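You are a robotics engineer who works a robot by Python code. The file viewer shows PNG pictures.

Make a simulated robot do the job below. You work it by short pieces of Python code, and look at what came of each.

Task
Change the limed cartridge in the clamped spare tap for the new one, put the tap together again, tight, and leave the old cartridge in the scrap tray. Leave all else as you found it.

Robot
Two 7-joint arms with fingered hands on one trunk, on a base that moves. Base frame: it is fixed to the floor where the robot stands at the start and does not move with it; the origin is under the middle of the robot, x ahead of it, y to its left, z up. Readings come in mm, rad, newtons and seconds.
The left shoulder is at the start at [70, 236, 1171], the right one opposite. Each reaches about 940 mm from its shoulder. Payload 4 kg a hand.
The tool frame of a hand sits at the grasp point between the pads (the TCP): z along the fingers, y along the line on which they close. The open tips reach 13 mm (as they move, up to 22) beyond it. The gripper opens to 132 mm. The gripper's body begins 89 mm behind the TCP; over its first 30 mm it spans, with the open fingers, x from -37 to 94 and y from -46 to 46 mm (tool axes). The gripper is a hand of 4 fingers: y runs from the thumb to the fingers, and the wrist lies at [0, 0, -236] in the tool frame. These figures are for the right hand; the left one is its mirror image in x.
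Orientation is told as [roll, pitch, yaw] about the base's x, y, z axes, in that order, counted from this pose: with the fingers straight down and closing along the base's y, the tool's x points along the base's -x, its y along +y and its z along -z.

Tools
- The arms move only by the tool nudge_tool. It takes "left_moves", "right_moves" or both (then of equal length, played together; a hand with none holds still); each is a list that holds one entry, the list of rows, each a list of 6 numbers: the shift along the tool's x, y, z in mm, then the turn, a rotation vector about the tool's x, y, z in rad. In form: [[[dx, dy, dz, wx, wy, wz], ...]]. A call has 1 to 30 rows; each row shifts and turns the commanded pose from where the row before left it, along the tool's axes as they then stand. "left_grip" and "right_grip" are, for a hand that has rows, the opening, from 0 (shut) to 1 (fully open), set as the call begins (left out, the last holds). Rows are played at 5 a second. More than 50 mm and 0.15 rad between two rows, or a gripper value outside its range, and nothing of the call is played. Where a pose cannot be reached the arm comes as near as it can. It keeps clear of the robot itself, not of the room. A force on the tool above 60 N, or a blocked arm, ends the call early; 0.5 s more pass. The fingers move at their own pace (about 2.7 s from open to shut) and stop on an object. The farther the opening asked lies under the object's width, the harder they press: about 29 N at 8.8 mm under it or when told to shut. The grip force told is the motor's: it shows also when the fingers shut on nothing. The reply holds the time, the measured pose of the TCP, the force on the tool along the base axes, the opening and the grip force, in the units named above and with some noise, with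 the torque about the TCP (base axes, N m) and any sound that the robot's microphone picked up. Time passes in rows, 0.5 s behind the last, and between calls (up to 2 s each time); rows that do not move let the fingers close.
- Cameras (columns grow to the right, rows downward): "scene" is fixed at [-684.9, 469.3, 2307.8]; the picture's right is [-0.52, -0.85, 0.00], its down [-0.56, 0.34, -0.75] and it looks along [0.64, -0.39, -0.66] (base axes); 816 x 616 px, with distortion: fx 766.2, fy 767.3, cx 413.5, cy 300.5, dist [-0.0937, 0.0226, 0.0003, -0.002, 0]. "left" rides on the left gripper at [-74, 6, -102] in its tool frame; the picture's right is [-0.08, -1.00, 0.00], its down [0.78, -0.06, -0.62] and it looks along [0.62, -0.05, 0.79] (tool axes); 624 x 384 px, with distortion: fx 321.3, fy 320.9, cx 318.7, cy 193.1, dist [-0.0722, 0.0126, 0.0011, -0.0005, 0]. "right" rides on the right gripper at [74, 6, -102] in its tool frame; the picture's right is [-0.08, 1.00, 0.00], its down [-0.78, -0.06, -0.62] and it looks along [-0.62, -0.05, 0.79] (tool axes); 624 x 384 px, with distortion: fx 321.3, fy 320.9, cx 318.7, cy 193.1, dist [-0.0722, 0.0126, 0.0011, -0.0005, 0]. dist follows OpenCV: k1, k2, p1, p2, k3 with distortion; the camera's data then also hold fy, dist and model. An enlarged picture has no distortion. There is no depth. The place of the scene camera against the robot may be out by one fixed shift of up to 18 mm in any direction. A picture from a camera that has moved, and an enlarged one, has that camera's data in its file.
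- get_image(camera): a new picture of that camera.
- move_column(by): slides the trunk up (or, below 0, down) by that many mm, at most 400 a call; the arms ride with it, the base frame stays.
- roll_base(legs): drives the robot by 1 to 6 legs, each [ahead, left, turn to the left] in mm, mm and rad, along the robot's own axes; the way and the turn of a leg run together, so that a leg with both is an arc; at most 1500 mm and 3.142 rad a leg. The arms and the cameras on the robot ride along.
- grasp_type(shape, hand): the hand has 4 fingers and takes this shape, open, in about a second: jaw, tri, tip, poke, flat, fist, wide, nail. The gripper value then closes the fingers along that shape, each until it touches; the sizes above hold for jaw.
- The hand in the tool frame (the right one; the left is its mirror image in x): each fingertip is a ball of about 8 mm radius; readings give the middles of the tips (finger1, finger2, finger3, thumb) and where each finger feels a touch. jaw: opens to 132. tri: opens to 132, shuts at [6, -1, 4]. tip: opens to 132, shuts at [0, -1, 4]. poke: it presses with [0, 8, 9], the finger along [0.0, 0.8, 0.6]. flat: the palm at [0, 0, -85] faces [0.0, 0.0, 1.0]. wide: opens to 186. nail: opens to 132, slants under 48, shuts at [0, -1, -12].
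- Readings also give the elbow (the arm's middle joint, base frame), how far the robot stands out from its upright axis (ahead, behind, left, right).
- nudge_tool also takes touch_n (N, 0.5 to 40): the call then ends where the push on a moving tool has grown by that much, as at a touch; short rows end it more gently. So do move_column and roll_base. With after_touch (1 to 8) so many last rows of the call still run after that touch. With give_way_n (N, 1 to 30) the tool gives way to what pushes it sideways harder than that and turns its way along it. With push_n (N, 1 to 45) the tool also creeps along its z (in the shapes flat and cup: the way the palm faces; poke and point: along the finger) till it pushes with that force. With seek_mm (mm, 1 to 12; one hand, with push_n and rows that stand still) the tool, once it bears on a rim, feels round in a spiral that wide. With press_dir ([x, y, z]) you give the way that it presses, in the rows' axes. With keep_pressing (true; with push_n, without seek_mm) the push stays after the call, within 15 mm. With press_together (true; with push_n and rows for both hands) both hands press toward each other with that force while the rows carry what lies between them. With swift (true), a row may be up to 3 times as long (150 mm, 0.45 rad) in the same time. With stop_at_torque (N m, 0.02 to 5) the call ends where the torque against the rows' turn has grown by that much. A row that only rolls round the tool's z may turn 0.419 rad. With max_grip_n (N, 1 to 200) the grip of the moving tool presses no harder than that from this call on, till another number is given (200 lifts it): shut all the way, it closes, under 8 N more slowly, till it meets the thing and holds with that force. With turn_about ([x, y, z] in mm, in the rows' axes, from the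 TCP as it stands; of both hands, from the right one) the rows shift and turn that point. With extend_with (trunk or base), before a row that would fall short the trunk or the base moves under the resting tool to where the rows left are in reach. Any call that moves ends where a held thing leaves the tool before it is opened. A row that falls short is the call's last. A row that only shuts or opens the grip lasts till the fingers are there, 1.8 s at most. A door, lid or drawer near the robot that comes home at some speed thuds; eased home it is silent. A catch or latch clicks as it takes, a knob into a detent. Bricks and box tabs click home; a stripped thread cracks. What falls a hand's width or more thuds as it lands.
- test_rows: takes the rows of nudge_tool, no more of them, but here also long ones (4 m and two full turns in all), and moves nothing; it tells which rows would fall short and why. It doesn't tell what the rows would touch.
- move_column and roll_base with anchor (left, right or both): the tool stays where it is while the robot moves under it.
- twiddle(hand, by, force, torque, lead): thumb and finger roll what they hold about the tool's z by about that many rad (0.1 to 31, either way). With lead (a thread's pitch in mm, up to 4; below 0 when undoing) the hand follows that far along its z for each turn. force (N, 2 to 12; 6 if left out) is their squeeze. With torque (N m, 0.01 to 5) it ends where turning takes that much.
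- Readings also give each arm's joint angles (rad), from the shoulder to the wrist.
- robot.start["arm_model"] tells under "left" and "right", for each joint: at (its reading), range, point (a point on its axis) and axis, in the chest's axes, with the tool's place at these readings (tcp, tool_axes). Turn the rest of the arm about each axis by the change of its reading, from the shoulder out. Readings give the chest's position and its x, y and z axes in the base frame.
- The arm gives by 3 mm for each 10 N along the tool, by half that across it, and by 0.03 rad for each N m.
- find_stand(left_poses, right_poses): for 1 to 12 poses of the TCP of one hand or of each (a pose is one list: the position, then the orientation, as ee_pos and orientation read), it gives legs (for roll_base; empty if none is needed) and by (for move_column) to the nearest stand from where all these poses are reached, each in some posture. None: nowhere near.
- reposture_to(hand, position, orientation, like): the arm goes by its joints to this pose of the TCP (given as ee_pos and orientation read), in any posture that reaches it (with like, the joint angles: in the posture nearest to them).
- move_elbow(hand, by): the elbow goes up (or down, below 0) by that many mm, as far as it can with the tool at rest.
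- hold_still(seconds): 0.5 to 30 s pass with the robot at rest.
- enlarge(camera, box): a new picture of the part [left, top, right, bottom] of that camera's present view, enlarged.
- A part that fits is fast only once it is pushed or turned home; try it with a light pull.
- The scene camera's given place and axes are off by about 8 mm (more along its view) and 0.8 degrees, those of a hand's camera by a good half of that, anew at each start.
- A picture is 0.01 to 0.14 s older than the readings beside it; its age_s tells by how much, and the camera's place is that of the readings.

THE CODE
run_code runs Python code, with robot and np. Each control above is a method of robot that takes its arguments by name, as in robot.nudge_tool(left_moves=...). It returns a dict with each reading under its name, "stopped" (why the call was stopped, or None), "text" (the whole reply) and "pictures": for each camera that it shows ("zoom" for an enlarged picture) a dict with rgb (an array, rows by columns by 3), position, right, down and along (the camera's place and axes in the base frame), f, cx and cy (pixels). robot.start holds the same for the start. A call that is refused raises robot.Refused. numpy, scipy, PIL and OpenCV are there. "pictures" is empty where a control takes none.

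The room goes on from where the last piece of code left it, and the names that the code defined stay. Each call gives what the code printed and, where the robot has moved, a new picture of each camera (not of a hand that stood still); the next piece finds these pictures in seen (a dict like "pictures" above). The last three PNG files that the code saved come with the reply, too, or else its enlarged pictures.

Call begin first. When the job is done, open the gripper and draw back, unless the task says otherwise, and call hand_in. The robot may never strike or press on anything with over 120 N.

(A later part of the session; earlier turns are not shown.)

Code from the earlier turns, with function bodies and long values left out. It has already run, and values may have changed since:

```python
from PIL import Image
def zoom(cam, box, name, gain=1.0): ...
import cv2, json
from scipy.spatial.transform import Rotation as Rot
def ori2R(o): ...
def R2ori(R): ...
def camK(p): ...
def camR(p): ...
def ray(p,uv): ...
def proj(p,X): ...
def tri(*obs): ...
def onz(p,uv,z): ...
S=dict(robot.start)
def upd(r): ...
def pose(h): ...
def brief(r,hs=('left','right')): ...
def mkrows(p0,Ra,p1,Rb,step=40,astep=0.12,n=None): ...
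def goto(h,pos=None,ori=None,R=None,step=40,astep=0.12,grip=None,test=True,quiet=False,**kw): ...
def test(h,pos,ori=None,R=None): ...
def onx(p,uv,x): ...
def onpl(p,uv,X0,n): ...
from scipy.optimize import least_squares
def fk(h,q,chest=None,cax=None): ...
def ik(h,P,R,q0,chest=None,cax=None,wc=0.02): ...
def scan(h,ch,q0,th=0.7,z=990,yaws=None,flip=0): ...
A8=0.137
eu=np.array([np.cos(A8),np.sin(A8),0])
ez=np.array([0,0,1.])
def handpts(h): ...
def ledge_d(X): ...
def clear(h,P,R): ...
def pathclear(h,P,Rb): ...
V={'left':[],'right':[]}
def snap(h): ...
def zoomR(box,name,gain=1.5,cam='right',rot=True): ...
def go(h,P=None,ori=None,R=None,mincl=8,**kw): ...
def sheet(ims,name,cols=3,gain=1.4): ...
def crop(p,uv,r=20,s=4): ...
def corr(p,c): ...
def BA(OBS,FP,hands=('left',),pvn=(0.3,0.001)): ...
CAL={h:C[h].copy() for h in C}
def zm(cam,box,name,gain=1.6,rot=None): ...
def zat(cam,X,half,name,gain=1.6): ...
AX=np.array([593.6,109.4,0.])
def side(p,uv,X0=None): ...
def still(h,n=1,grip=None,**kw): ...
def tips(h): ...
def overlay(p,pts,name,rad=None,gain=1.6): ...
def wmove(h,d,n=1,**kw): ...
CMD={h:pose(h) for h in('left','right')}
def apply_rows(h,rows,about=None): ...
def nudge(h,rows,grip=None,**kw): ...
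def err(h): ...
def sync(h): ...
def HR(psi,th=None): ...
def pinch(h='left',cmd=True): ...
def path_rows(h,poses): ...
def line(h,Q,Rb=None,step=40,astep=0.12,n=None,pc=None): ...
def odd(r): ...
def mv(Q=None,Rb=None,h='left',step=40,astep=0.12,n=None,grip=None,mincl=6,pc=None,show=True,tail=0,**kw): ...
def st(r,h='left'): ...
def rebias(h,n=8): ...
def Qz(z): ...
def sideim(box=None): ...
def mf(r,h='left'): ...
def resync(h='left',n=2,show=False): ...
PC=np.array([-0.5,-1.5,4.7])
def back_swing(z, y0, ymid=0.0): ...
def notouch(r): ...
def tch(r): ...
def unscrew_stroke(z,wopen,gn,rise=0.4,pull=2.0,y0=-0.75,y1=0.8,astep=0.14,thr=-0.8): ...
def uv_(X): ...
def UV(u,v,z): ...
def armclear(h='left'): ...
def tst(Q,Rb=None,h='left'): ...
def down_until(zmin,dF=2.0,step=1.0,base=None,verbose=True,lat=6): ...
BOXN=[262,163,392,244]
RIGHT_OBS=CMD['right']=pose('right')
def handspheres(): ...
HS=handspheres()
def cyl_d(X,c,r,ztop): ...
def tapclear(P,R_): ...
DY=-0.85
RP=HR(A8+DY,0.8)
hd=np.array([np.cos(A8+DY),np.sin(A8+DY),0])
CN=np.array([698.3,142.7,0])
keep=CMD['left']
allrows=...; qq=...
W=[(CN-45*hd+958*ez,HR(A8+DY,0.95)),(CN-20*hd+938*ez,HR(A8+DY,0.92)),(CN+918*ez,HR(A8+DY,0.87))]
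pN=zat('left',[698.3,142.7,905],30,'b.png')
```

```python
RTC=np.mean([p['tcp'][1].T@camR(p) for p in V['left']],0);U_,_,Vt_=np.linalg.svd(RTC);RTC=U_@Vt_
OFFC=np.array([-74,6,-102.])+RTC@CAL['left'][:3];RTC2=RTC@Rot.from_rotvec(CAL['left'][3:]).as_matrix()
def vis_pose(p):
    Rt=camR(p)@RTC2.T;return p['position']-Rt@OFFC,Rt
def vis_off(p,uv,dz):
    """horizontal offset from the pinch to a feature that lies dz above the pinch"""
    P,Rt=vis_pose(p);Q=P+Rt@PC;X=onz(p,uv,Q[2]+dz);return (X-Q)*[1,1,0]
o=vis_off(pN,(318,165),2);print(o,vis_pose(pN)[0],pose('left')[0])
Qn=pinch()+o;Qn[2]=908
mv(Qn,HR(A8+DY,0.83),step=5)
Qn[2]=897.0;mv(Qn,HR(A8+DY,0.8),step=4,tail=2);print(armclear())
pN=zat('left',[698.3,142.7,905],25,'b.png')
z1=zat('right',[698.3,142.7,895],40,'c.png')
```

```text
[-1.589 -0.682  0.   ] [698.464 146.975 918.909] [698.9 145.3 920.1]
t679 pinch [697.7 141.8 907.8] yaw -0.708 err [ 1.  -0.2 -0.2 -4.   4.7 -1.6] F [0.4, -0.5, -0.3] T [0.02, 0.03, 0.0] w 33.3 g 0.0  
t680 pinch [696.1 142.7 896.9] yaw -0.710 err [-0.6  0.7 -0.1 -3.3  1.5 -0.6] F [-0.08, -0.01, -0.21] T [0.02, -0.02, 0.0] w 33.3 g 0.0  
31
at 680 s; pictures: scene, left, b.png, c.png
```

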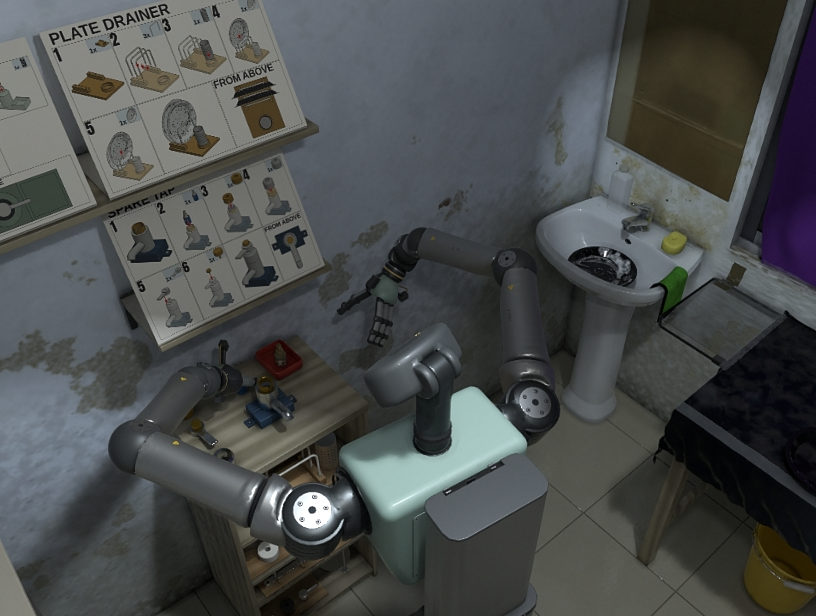

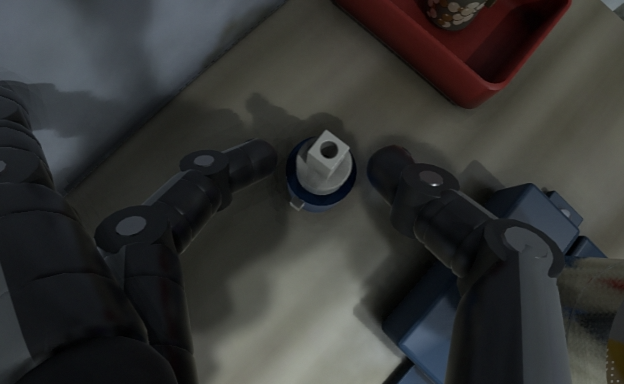

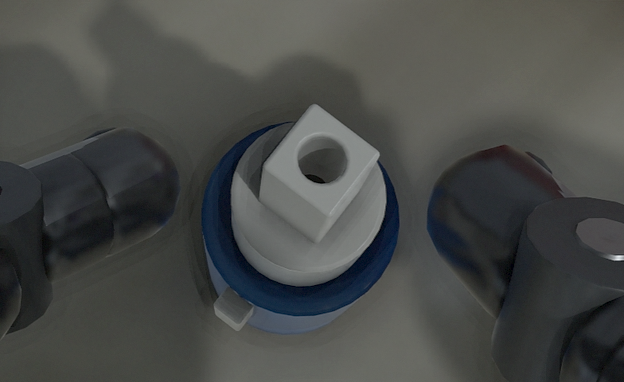

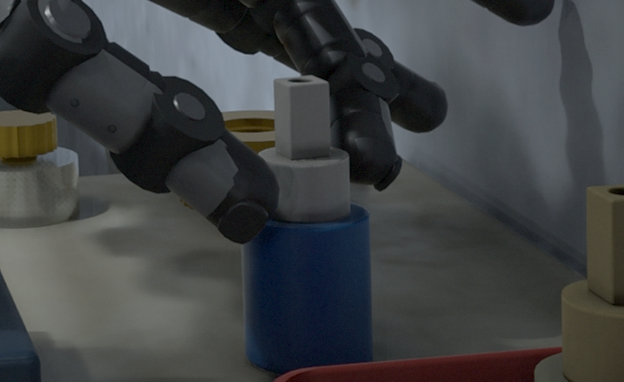

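```python
print(vis_off(pN,(322,158),23))
r=still('left',5,grip=0.0,max_grip_n=6);st(r)
r=still('left',3,grip=0.0,max_grip_n=22);st(r)
Q=pinch().copy();Q[2]=906;mv(Q,step=3,tail=2)
pN=zat('left',[698.3,142.7,912],25,'b.png')
z1=zat('right',[698.3,142.7,900],45,'c.png')
```

```text
[1.04  0.698 0.   ]
t682 pinch [696.2 142.8 896.8] yaw -0.710 err [-0.5  0.8 -0.2 -3.3  1.5 -0.6] F [-0.04, 0.08, -0.06] T [-0.03, 0.0, 0.0] w 15.8 g 6.2  {'left_touch': [None, [0.2, 9.3, 4.9], None, [0.4, -9.4, 4.2]]}
t683 pinch [696.2 142.8 896.8] yaw -0.710 err [-0.5  0.8 -0.2 -3.3  1.5 -0.6] F [0.38, 0.05, -0.02] T [-0.02, 0.0, -0.02] w 15.6 g 22.5  {'left_touch': [None, [0.5, 10.9, 6.7], None, [0.9, -9.6, 3.2]]}
t684 pinch [698.1 141.8 905.3] yaw -0.710 err [ 1.4 -0.2 -0.7 -3.3  1.5 -0.6] F [-0.08, 0.2, -0.4] T [0.01, -0.01, -0.01] w 15.6 g 21.6  {'left_touch': [None, [-0.7, 10.6, 5.8], None, [-0.3, -9.9, 3.0]]}
at 684 s; pictures: scene, left, b.png, c.png
```

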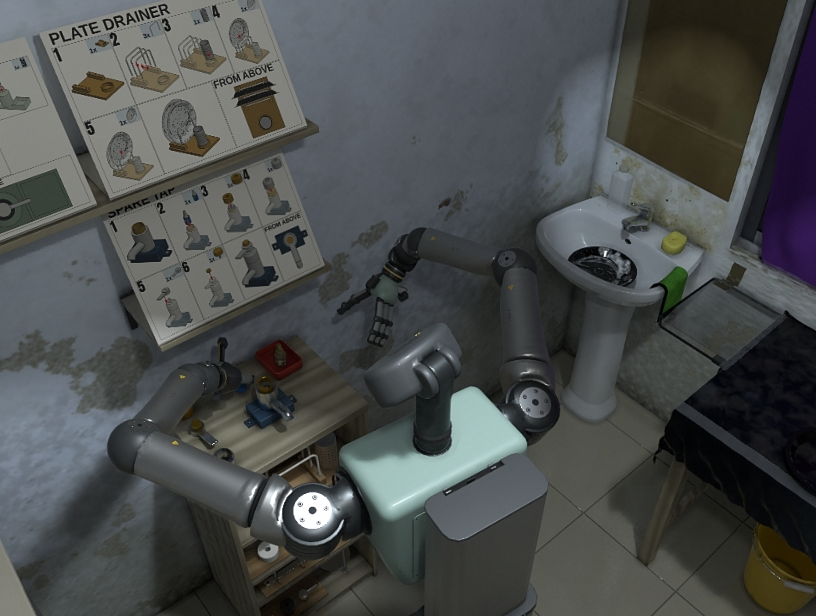

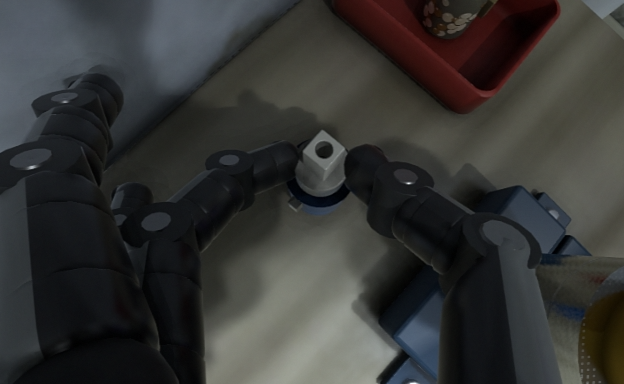

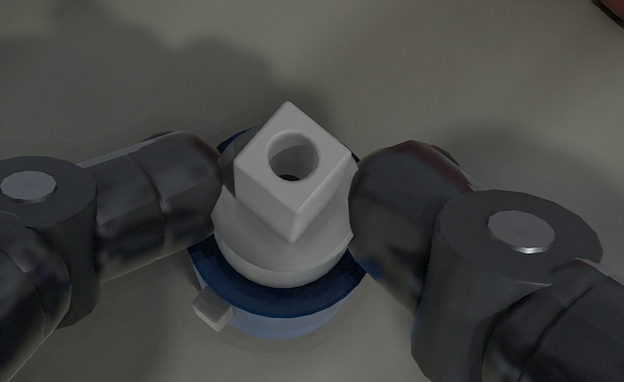

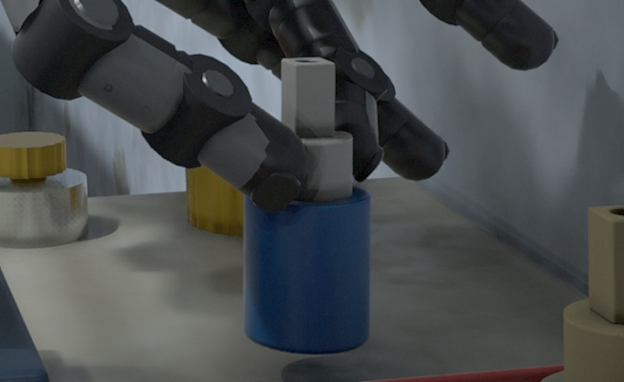

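```python
W=[(CN+918*ez,HR(A8+DY,0.87)),(CN-20*hd+938*ez,HR(A8+DY,0.92)),(CN-45*hd+958*ez,HR(A8+DY,0.95)),(UV(40,70,990),HR(A8-0.6,0.85)),(UV(10,60,1018),HR(A8-0.2,0.8))]
for Q,Rb in W:
    mv(Q,Rb,step=12,astep=0.08,show=False);print(armclear(),end=' ')
mv(Qz(1018),HR(A8+0.3),step=15,astep=0.1);resync('left',3,True)
mv(RIGHT_OBS[0]+RIGHT_OBS[1]@PC,RIGHT_OBS[1],h='right',step=25,show=False)
PSI=A8+DY+1.478+0.08
mv(Qz(1012),HR(PSI),astep=0.1,tail=2)
pN=zat('left',[593.4,109.3,1005],28,'b.png')
z1=zat('right',[593.4,109.3,985],45,'c.png')
```

```text
29 31 39 48 87 t692 pinch [ 593.8  109.2 1019.1] yaw 0.436 err [ 0.9 -0.4  1.1 -1.3  2.7 -1. ] F [-1.0, 0.2, -0.6] T [0.0, 0.02, 0.02] w 15.5 g 22.2  {'left_touch': [None, [0.7, 11.8, 4.8], None, [0.0, -10.0, 3.1]]}
bias [1.  0.1 1.2] [-2.   2.5 -1.2]
t695 pinch [ 593.2  109.5 1009.7] yaw 0.842 err [ 0.3 -0.1 -2.3  1.1  2.7 -0.1] F [0.31, -0.14, -0.67] T [0.01, 0.0, 0.01] w 15.5 g 21.8  {'left_touch': [None, [-0.4, 10.9, 5.1], None, [0.3, -10.1, 3.3]]}
at 695 s; pictures: scene, right, left, b.png, c.png
```

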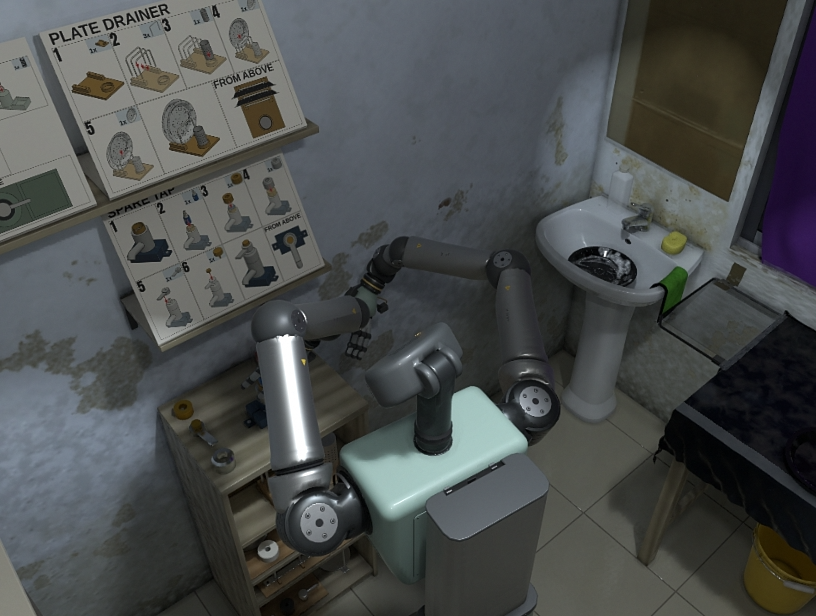

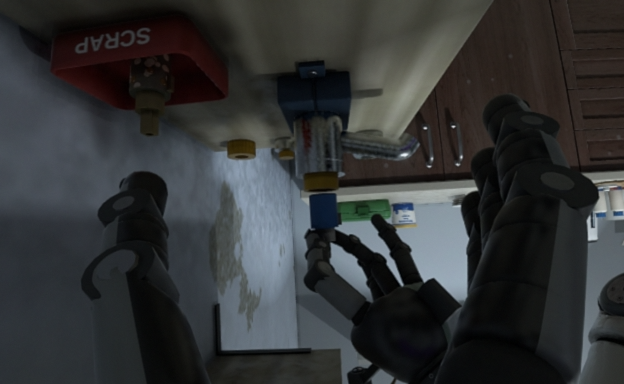

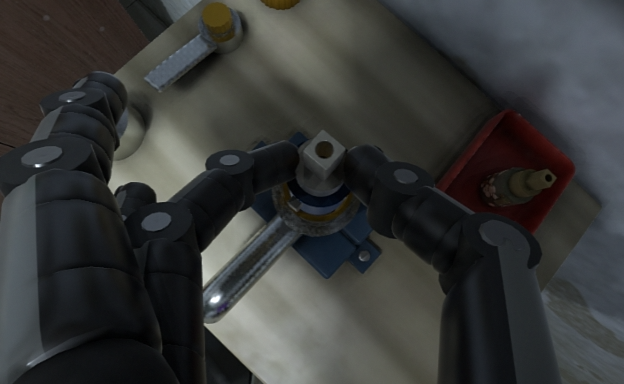

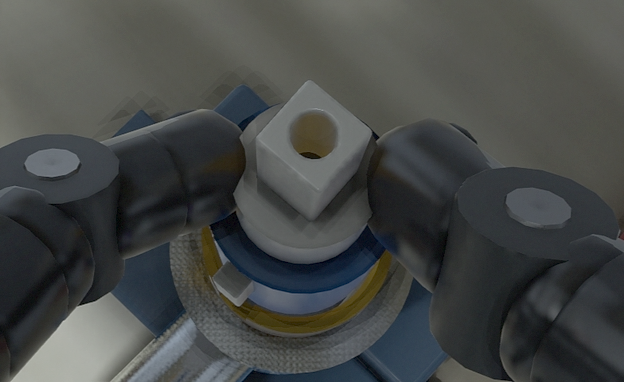

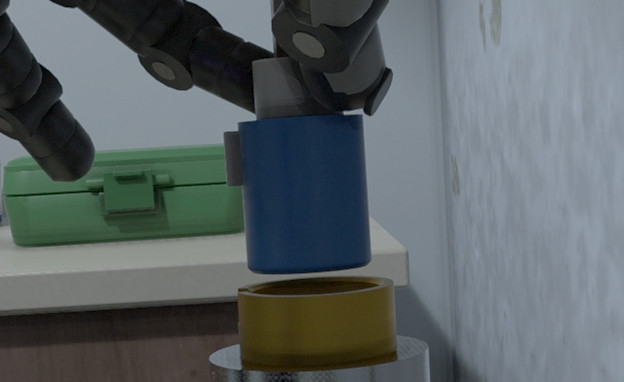

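```python
def circ(p,pts,z,r=None):
    X=np.array([onz(p,q,z) for q in pts])[:,:2]
    f=(lambda x:np.linalg.norm(X-x[:2],axis=1)-(x[2] if r is None else r))
    x0=np.r_[AX[:2],20.] if r is None or True else None
    x0[:2]=X.mean(0) if np.linalg.norm(X.mean(0)-AX[:2])>40 else AX[:2]
    s=least_squares(f,x0);return s.x.round(2),np.abs(s.fun).max().round(2)
Pv,Rv_=vis_pose(pN);zq=(Pv+Rv_@PC)[2];print('vis pinch',Pv+Rv_@PC)
for nm,uv in [('cart BL',(247,266)),('cart BR',(371,260)),('cart TL',(238,122)),('cart TR',(362,114)),('neck L',(238,291)),('neck R',(394,283)),('lug top',(224,132)),('lug bottom',(227,185))]:print(nm,side(z1,uv))
zb=967.0
print('tap body',circ(pN,[(170,250),(411,250),(290,370),(205,335),(376,335)],946.4,26.3))
print('neck',circ(pN,[(202,235),(296,335),(390,265),(235,310),(360,312)],962.5,18.7))
print('cart body top',circ(pN,[(210,222),(300,293),(250,277),(355,278),(381,250)],zb+36,14.6))
print('cart collar',circ(pN,[(236,200),(303,264),(260,247),(350,248),(243,135)],zb+50,10.4))
print('stem',onz(pN,(313,133),zb+68))
c4=np.array([onz(pN,p,zb+68) for p in [(308,79),(373,130),(321,194),(255,139)]])
d1=(c4[3]-c4[0])+(c4[2]-c4[1]);d2=(c4[0]-c4[1])+(c4[3]-c4[2])
print('lug dir',np.degrees(np.arctan2(d1[1],d1[0]))%360,np.degrees(np.arctan2(d2[1],d2[0]))%360+90)
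```

```text
vis pinch [ 594.466  109.674 1009.962]
cart BL [-16.7 967.7]
cart BR [ 13.  967.3]
cart TL [ -16.6 1002. ]
cart TR [  12.8 1002.1]
neck L [-19.3 961.8]
neck R [ 18.2 961.4]
lug top [-20.1 999.9]
lug bottom [-20.2 987.3]
tap body (array([593.74, 109.57,  20.  ]), np.float64(0.48))
neck (array([593.53, 108.54,  20.  ]), np.float64(0.11))
cart body top (array([592.35, 110.07,  20.  ]), np.float64(0.24))
cart collar (array([591.27, 109.27,  20.  ]), np.float64(0.63))
stem [ 592.174  111.331 1035.   ]
lug dir 191.735028446993 191.89996014211113
at 695 s; pictures: none, as the robot has not moved
```

```python
PSI-=0.073
Q=pinch()+np.array([1.4,-0.6,0]);mv(Q,HR(PSI),tail=2)
z1=zat('right',[593.4,109.3,985],45,'a.png')
r,hit=down_until(990,dF=2.0,step=2.0,lat=4);st(r)
pN=zat('left',[593.4,109.3,980],28,'b.png')
z1=zat('right',[593.4,109.3,975],35,'c.png')
```

```text
t696 pinch [ 595.7  109.5 1010. ] yaw 0.770 err [ 1.4  0.5 -2.   3.2  1.7  1.6] F [-0.1, 0.06, -0.53] T [0.01, -0.01, -0.02] w 15.5 g 21.6  {'left_touch': [None, [-0.2, 11.5, 4.7], None, [-0.3, -10.7, 3.2]]}
F0 [-0.23 -0.09 -0.22] [(np.float64(1004.0), [0.1, 0.0, -0.7]), (np.float64(1002.0), [-0.3, -0.2, -0.4]), (np.float64(1000.0), [-0.2, 0.3, -0.4]), (np.float64(998.0), [-0.3, 0.1, 0.1]), (np.float64(996.0), [0.0, 0.0, 0.1]), (np.float64(994.0), [-0.2, -0.2, -0.4]), (np.float64(992.0), [0.2, -0.5, -0.9]), (np.float64(990.0), [0.2, -0.4, -0.5])] 
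t707 pinch [593.8 109.8 989.7] yaw 0.769 err [-0.5  0.8 -0.3  1.1  3.9  0.6] F [0.19, -0.39, -0.47] T [-0.01, 0.01, -0.01] w 15.1 g 21.7  {'left_touch': [None, [0.5, 10.2, 5.1], None, [0.2, -11.3, 3.2]]}
at 707 s; pictures: scene, left, a.png, b.png, c.png
```

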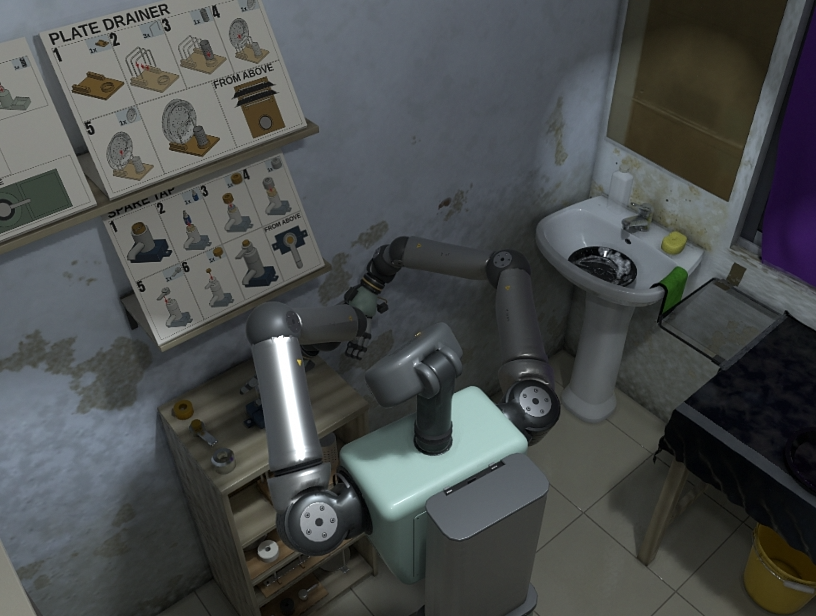

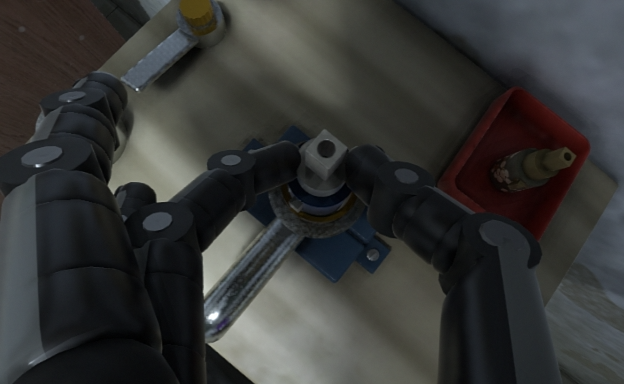

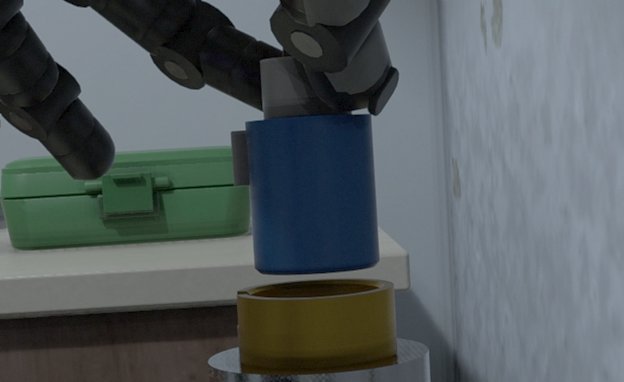

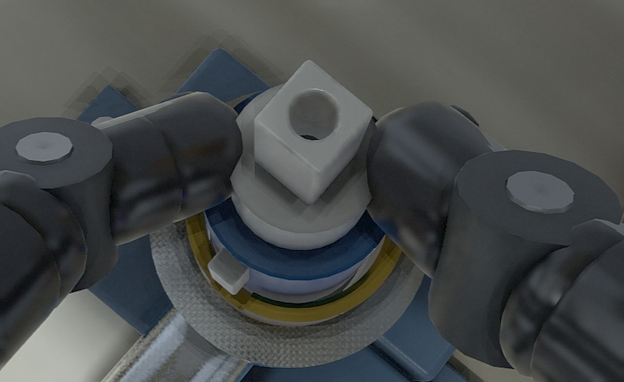

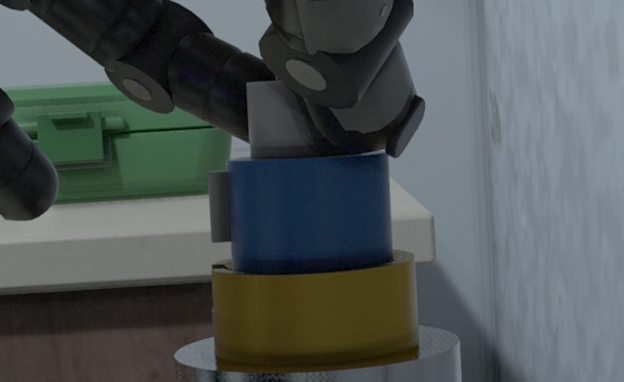

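```python
r,hit=down_until(974,dF=3.0,step=1.0,lat=5);st(r)
pN=zat('left',[593.4,109.3,975],28,'b.png')
z1=zat('right',[593.4,109.3,970],35,'c.png')
```

```text
F0 [ 0.12 -0.59 -0.82] [(np.float64(983.0), [0.3, -0.2, -0.4]), (np.float64(982.0), [0.1, -0.2, -0.8]), (np.float64(981.0), [0.1, 0.0, -0.4]), (np.float64(980.0), [0.0, -0.6, -0.5]), (np.float64(979.0), [0.3, -0.4, -0.3]), (np.float64(978.0), [-0.5, -0.7, 1.8]), (np.float64(977.0), [-0.2, -0.7, 1.8]), (np.float64(976.0), [-0.8, -0.6, 4.4])] 
t721 pinch [594.4 109.  977.8] yaw 0.769 err [0.1 0.  1.8 4.2 2.7 2. ] F [-0.81, -0.62, 4.41] T [0.06, 0.05, 0.03] w 15.3 g 21.8  {'left_touch': [None, [-0.4, 9.4, 7.0], None, [0.2, -11.0, 3.0]]}
at 721 s; pictures: scene, left, b.png, c.png
```

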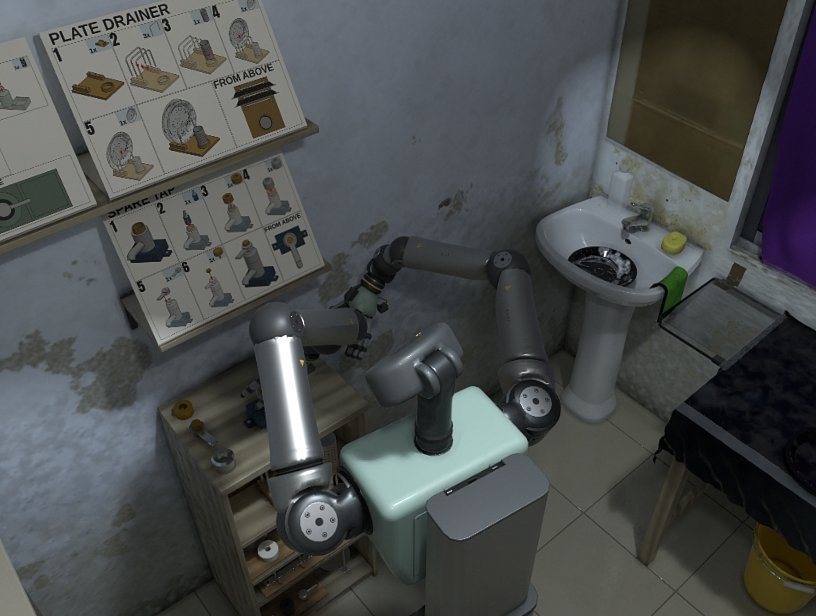

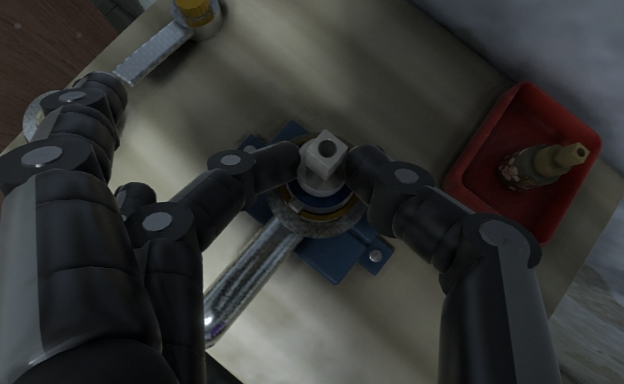

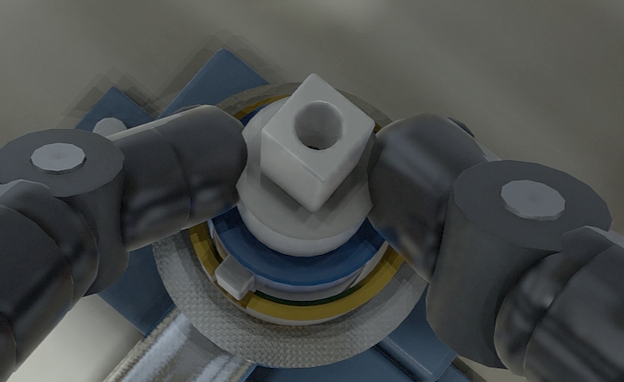

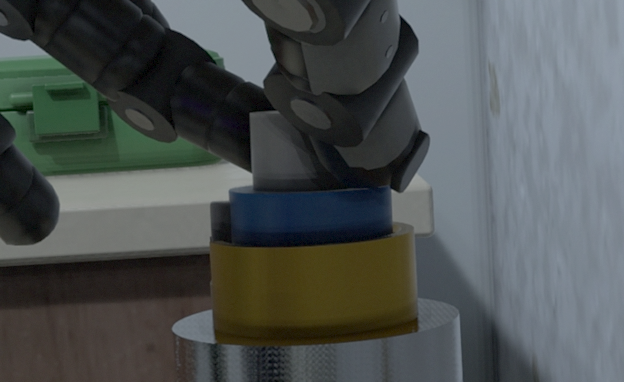

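```python
Q=pinch().copy()
for dz in (1.5,3):
    r=mv(Q-[0,0,dz],tail=3)
r=mv(Q+[0,0,1.5],tail=2)
r=still('left',2,grip=36/132);st(r);resync('left',1)
mv(Qz(1000),step=8,show=False);mv(Qz(1020),HR(A8+0.2),step=10,show=False);mv(Qz(1020),HR(A8));resync('left',3,True)
pN=zat('left',[593.4,109.3,975],30,'b.png')
z2=zat('right',[593.6,109.4,970],40,'c.png')
```

```text
t722 pinch [594.  109.  977.6] yaw 0.771 err [-0.3  0.   3.1  2.7  1.2  1.9] F [-0.75, -1.19, 6.33] T [0.03, 0.0, 0.03] w 15.3 g 22.1  {'left_touch': [None, [0.6, 10.7, 5.6], None, [-0.1, -10.7, 4.0]]}
t723 pinch [594.8 108.9 977.6] yaw 0.773 err [ 0.5 -0.1  4.6  5.  -2.1  3.2] F [-0.44, -1.57, 10.33] T [0.05, 0.01, 0.03] w 15.4 g 22.7  {'left_touch': [None, [1.4, 11.4, 5.4], None, [-0.2, -11.4, 2.6]]}
t723 pinch [594.8 108.9 977.9] yaw 0.771 err [ 0.5 -0.1  0.4  2.2  0.7  1.2] F [0.18, -1.31, 3.39] T [-0.01, -0.03, 0.0] w 15.4 g 21.6  {'left_touch': [None, [-0.1, 10.3, 4.5], None, [-1.0, -10.6, 2.4]]}
t725 pinch [593.6 111.3 977. ] yaw 0.769 err [-0.7  2.3 -0.5  3.7  2.2  1.3] F [0.09, -0.64, 1.23] T [-0.02, -0.03, 0.03] w 36.8 g 0.0  
t728 pinch [ 593.5  107.2 1019.7] yaw 0.131 err [ 0.6 -2.4 -0.3 -1.  -3.2 -7.4] F [-0.6, -0.3, 0.7] T [0.0, -0.03, -0.01] w 36.8 g 0.1  
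bias [ 0.2 -1.2  0.2] [-3.2 -3.1 -3.6]
at 728 s; pictures: scene, left, b.png, c.png
```

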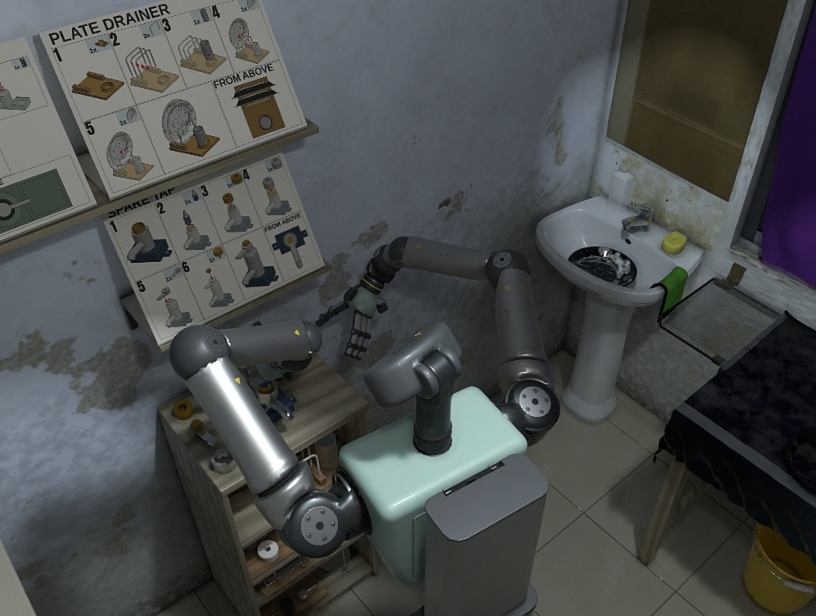

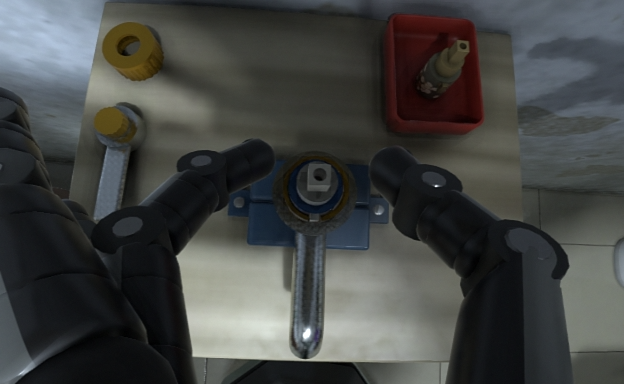

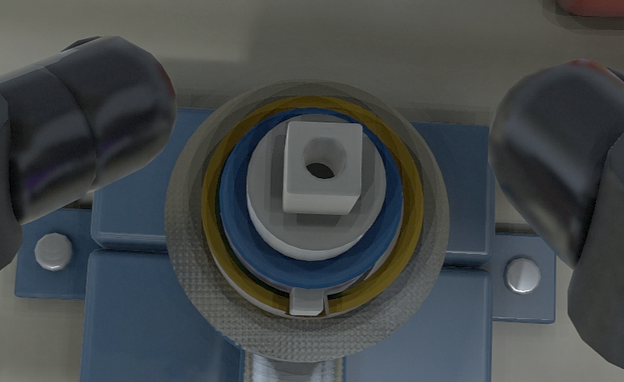

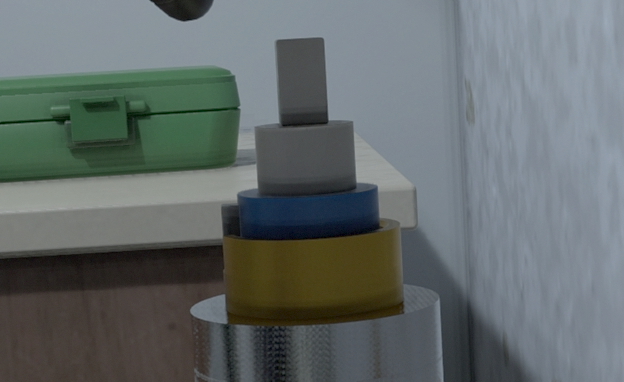

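```python
mv(UV(0,120,1020),HR(A8),step=25,grip=62/132,show=False)
mv(UV(60,172,960),step=25,show=False)
mv(UV(130,172,895),step=20);resync('left',3,True);print(armclear())
mv(UV(135,172,880),HR(A8),step=10)
pN=zat('left',UV(135,172,876),35,'b.png')
def nutcentre(p,z,rr=23.4):
    im=p['rgb'].astype(float);m=((im[...,0]>1.6*im[...,2]+8)&(im[...,1]>1.25*im[...,2]+4)).astype(np.uint8)
    m=cv2.morphologyEx(m,cv2.MORPH_OPEN,np.ones((3,3),np.uint8))
    n,lab,stt,_=cv2.connectedComponentsWithStats(m);k=1+np.argmax(stt[1:,4]);cs,_=cv2.findContours((lab==k).astype(np.uint8),cv2.RETR_EXTERNAL,cv2.CHAIN_APPROX_NONE)
    c=cs[0][::4,0].astype(float);X=np.array([onz(p,q,z) for q in c])[:,:2]
    s=least_squares(lambda x:np.linalg.norm(X-x[:2],axis=1)-x[2],np.r_[X.mean(0),rr],loss='cauchy',f_scale=0.2)
    return s.x
Pv,Rv_=vis_pose(pN);Qv=Pv+Rv_@PC;nc=nutcentre(pN,876);print(nc,Qv,nc[:2]-Qv[:2])
```

```text
t734 pinch [698.4 295.  893.6] yaw 0.142 err [-0.5 -2.5 -1.4 -1.8 -2.3  2.8] F [0.6, -0.2, 0.4] T [0.0, 0.01, 0.0] w 61.2 g 0.0  
bias [ 1.2 -1.   0.1] [-2.  -2.3 -0.1]
31
t735 pinch [702.1 298.1 881.4] yaw 0.136 err [-1.8 -0.1  1.5  2.9  9.5  3.3] F [-0.1, -0.1, -0.4] T [-0.01, -0.02, -0.02] w 61.2 g 0.1  
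[704.578 298.996  23.398] [703.128 299.622 880.624] [ 1.45  -0.626]
at 735 s; pictures: scene, left, b.png
```

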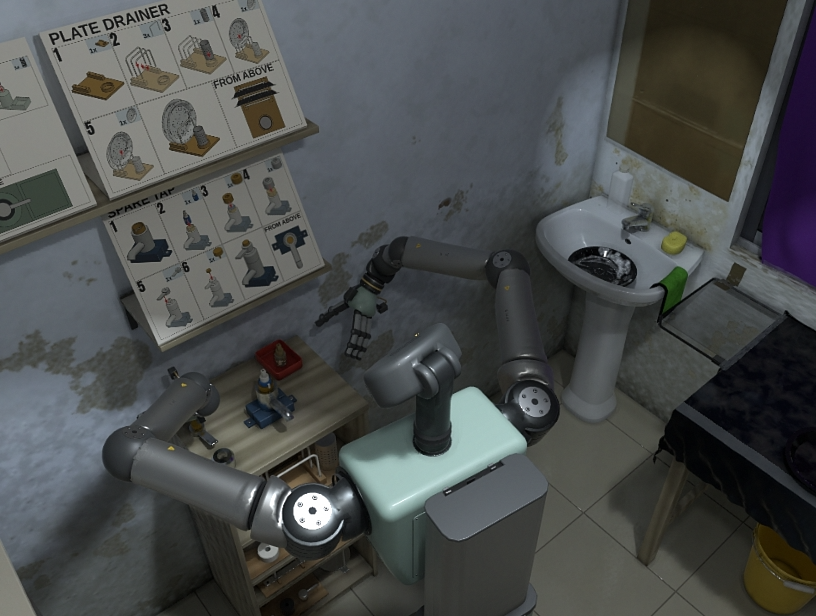

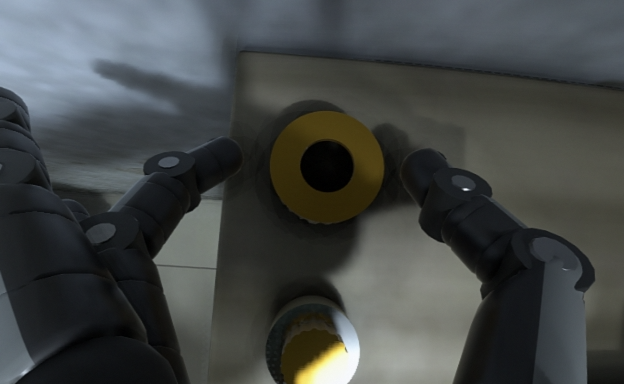

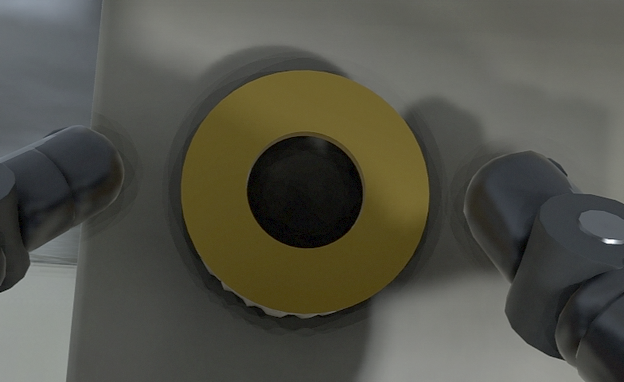

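```python
Q=pinch()+np.r_[nc[:2]-Qv[:2],0];Q[2]=866;mv(Q,step=5,tail=2)
r=still('left',4,grip=0.0,max_grip_n=7)
r=still('left',3,grip=0.0,max_grip_n=20);st(r)
Q[2]=895;Q-=3*eu;mv(Q,step=8,show=False)
mv(UV(60,172,960),step=20,show=False)
mv(UV(0,120,1022),step=20,show=False)
mv(Qz(1022),step=20);resync('left',3,True)
mv(Qz(1019),HR(A8),tail=2)
pN=zat('left',[593.4,109.3,1025],32,'b.png')
z1=zat('right',[593.4,109.3,995],45,'c.png')
Pv,Rv_=vis_pose(pN);Qv=Pv+Rv_@PC;nc=nutcentre(pN,Qv[2]+10);print(nc,Qv,nc[:2]-Qv[:2])
```

```text
t736 pinch [704.7 299.2 866. ] yaw 0.135 err [-0.6  1.6 -0.   2.6  6.4  1.6] F [-0.47, -0.23, 0.03] T [-0.02, 0.01, 0.0] w 61.2 g 0.1  
t739 pinch [704.6 299.4 865.7] yaw 0.138 err [-0.7  1.8 -0.3  1.8  7.3  3.9] F [0.17, 0.11, 0.09] T [0.0, 0.01, 0.0] w 41.1 g 19.7  {'left_touch': [None, [0.5, 21.8, 4.6], None, [-0.2, -24.6, 3.4]]}
t746 pinch [ 592.7  110.3 1021.9] yaw 0.136 err [-0.2  0.7 -0.   2.4  8.4  2.6] F [0.3, -0.3, -1.2] T [0.01, -0.04, 0.01] w 41.1 g 20.1  {'left_touch': [None, [0.1, 22.2, 4.0], None, [-0.4, -23.8, 3.2]]}
bias [-0.4  1.5  0.3] [1.9 6.7 2.2]
t747 pinch [ 593.5  109.9 1018.5] yaw 0.140 err [ 0.6  0.3 -0.5 -0.7 -0.1  2.3] F [-0.05, 0.17, -1.01] T [-0.04, -0.04, 0.0] w 41.1 g 19.7  {'left_touch': [None, [-0.4, 21.7, 5.0], None, [0.2, -24.4, 2.6]]}
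[592.902 110.821  23.439] [ 594.603  110.249 1018.205] [-1.701  0.572]
at 747 s; pictures: scene, left, b.png, c.png
```

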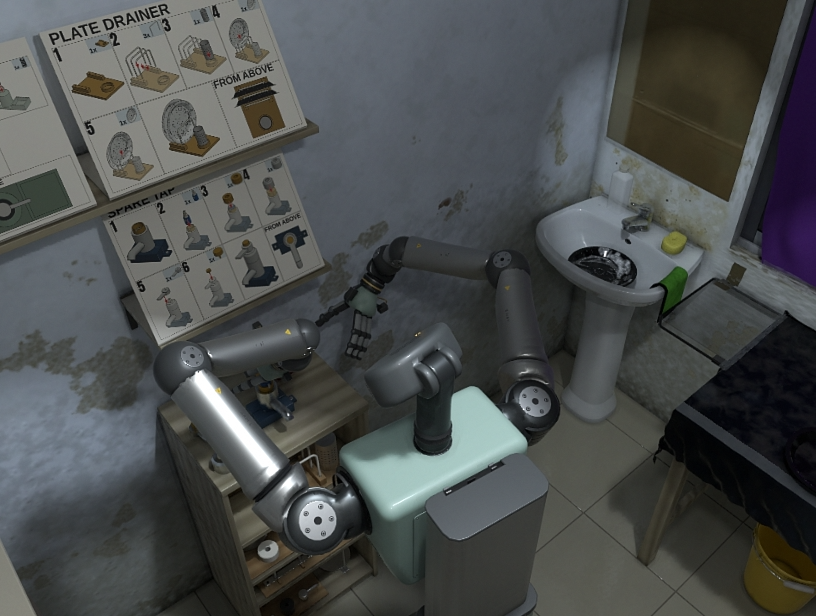

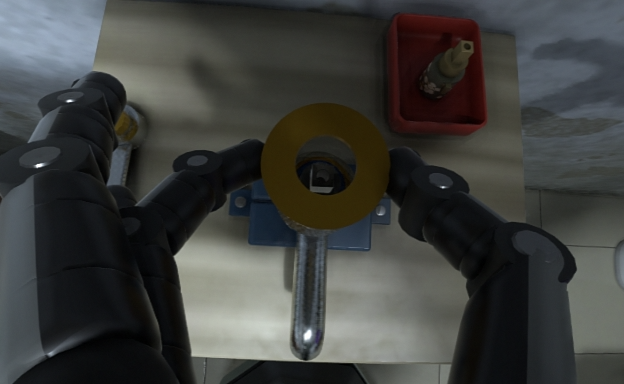

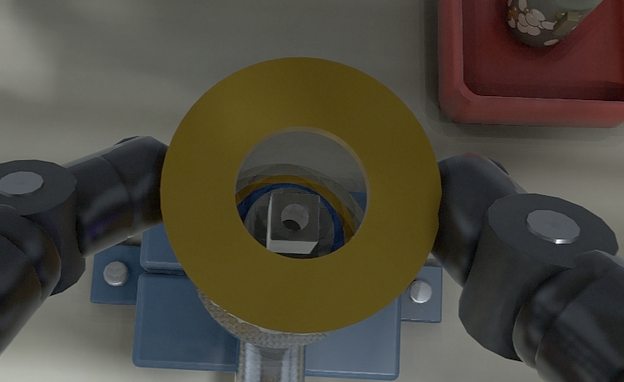

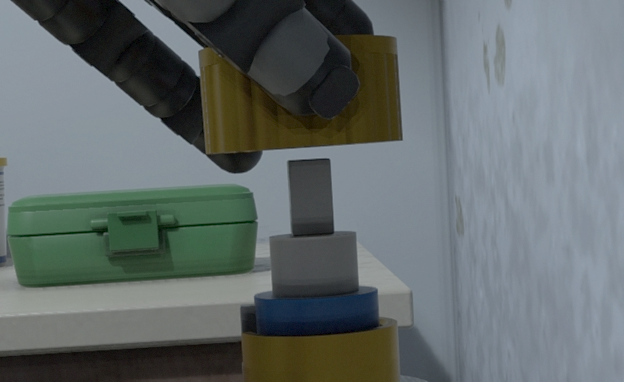

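```python
s_=onz(pN,(294,217),1002);print(s_,s_[:2]-nc[:2])
o=np.r_[s_[:2]-nc[:2],0];o[0]=(o[0]+1.1)/2
Q=pinch()+o;mv(Q)
# nut centre in the tool frame
PCN=PC+CMD['left'][1].T@np.r_[nc[:2]-Qv[:2],0];print(PCN)
Qn=CMD['left'][0]+CMD['left'][1]@PCN;Qn[2]=1000
mv(Qn,pc=PCN,step=6,tail=2)
mv(Qn,HR(A8+0.8),pc=PCN,astep=0.1,tail=2)
Qn[2]=992;mv(Qn,pc=PCN,step=4,tail=2)
pN=zat('left',[593.4,109.3,1000],32,'b.png')
z1=zat('right',[593.4,109.3,980],40,'c.png')
Pv,Rv_=vis_pose(pN);Qv=Pv+Rv_@PC;nc=nutcentre(pN,Qv[2]+10);print(nc,Qv,nc[:2]-Qv[:2])
```

```text
[ 593.562  110.366 1002.   ] [ 0.66  -0.455]
t747 pinch [ 594.2  109.5 1018.6] yaw 0.142 err [ 0.4  0.4 -0.4 -0.7 -0.1  4.3] F [0.2, 0.0, -1.0] T [0.04, 0.01, 0.03] w 41.1 g 20.3  {'left_touch': [None, [-0.4, 21.5, 3.8], None, [0.3, -23.5, 3.5]]}
[ 0.62  -0.701  3.547]
t749 pinch [593.7 107.6 999.5] yaw 0.140 err [-0.1 -1.5 -0.5 -0.7 -0.1  2.3] F [-0.07, -0.27, -0.86] T [0.02, -0.04, 0.0] w 41.1 g 19.7  {'left_touch': [None, [0.2, 21.9, 3.9], None, [0.4, -24.0, 3.1]]}
t751 pinch [593.2 108.6 999.5] yaw 0.935 err [-0.5 -1.9 -0.5  5.2 -3.  -1.3] F [0.02, 0.15, -0.77] T [0.01, 0.02, 0.02] w 41.1 g 20.2  {'left_touch': [None, [-0.3, 22.0, 4.6], None, [-0.3, -24.7, 2.3]]}
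t752 pinch [594.6 109.  991.4] yaw 0.935 err [ 0.9 -1.5 -0.6  6.9 -4.2 -1.3] F [0.03, -0.28, -0.72] T [0.0, 0.0, -0.02] w 41.1 g 20.5  {'left_touch': [None, [0.1, 22.0, 4.1], None, [0.3, -24.0, 3.1]]}
[593.431 109.756  23.462] [595.122 110.614 991.194] [-1.691 -0.858]
at 752 s; pictures: scene, left, b.png, c.png
```

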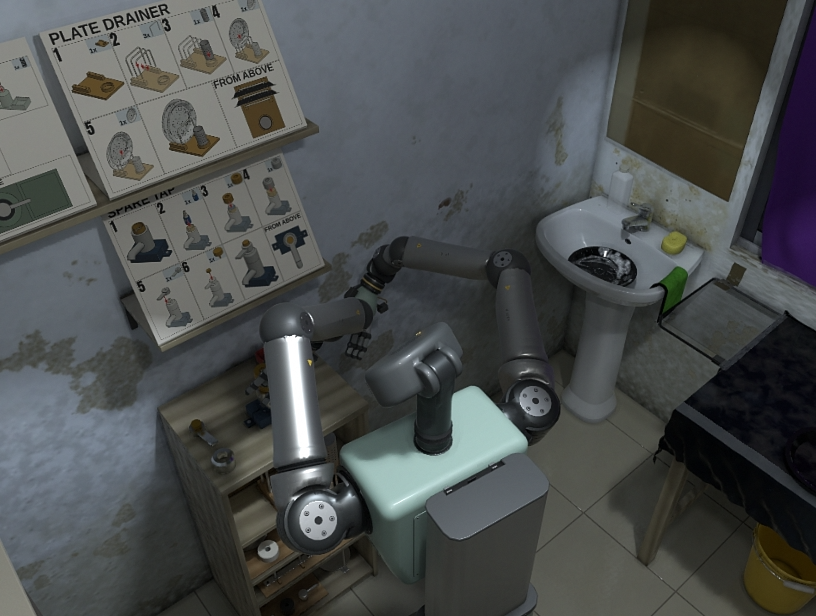

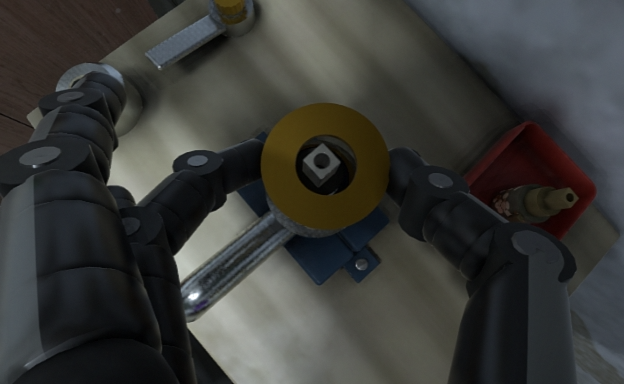

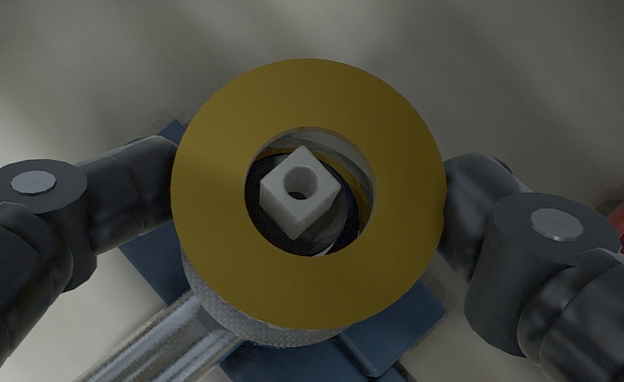

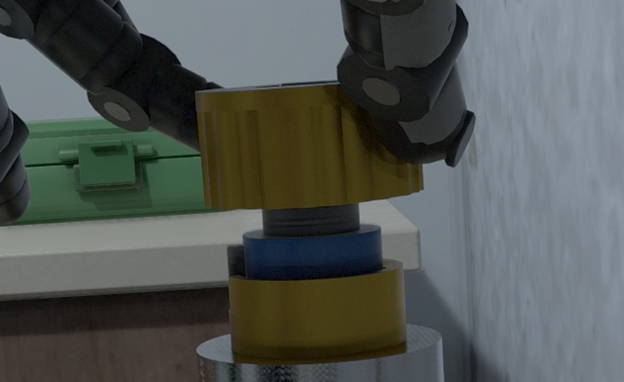

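```python
s_=onz(pN,(300,183),1002);print(s_,s_[:2]-nc[:2], circ(pN,[(184,258),(215,318),(280,347),(345,331)],946.4,26.3))
o=np.r_[s_[:2]-nc[:2],0]*0.85
Q=pinch()+o;mv(Q)
Q[2]=984;mv(Q,step=2,tail=2)
pN=zat('left',[593.4,109.3,995],32,'a.png')
r,hit=down_until(964,dF=2.5,step=1.0,lat=4);st(r)
pN=zat('left',[593.4,109.3,980],32,'b.png')
Image.fromarray((255*(sideim(BOXN)/255.)**(1/1.6)).astype(np.uint8)).save('c.png')
```

```text
[ 592.518  111.519 1002.   ] [-0.913  1.763] (array([593.02, 110.04,  20.  ]), np.float64(0.07))
t752 pinch [594.5 111.  993. ] yaw 0.935 err [ 1.6 -1.   1.   6.9 -4.2 -1.3] F [0.8, 0.1, -1.5] T [0.0, 0.01, 0.03] w 41.1 g 20.0  {'left_touch': [None, [0.3, 22.6, 3.9], None, [0.1, -24.0, 2.6]]}
t754 pinch [594.6 112.3 984.1] yaw 0.935 err [ 1.7  0.3  0.1  5.2 -3.  -1.3] F [-0.07, 0.0, -1.12] T [0.04, -0.01, 0.01] w 41.1 g 19.9  {'left_touch': [None, [-0.2, 21.8, 3.4], None, [0.2, -23.9, 3.8]]}
F0 [ 0.24  0.19 -1.21] [(np.float64(975.0), [0.1, -0.4, -0.7]), (np.float64(974.0), [0.1, 0.2, -0.8]), (np.float64(973.0), [0.4, -0.3, -1.0]), (np.float64(972.0), [0.8, -0.8, -0.9]), (np.float64(971.0), [0.6, -1.2, -0.4]), (np.float64(970.0), [2.4, -1.8, 0.3]), (np.float64(969.0), [2.4, -2.1, -0.6]), (np.float64(968.0), [2.9, -4.0, -0.6])] 
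t769 pinch [593.3 111.2 968.9] yaw 0.934 err [ 0.4 -0.8  0.9  6.  -3.6 -2.3] F [2.89, -4.0, -0.63] T [0.04, 0.01, -0.02] w 41.1 g 19.8  {'left_touch': [None, [0.3, 22.1, 4.2], None, [0.6, -24.3, 3.4]]}
at 769 s; pictures: scene, left, a.png, b.png, c.png
```

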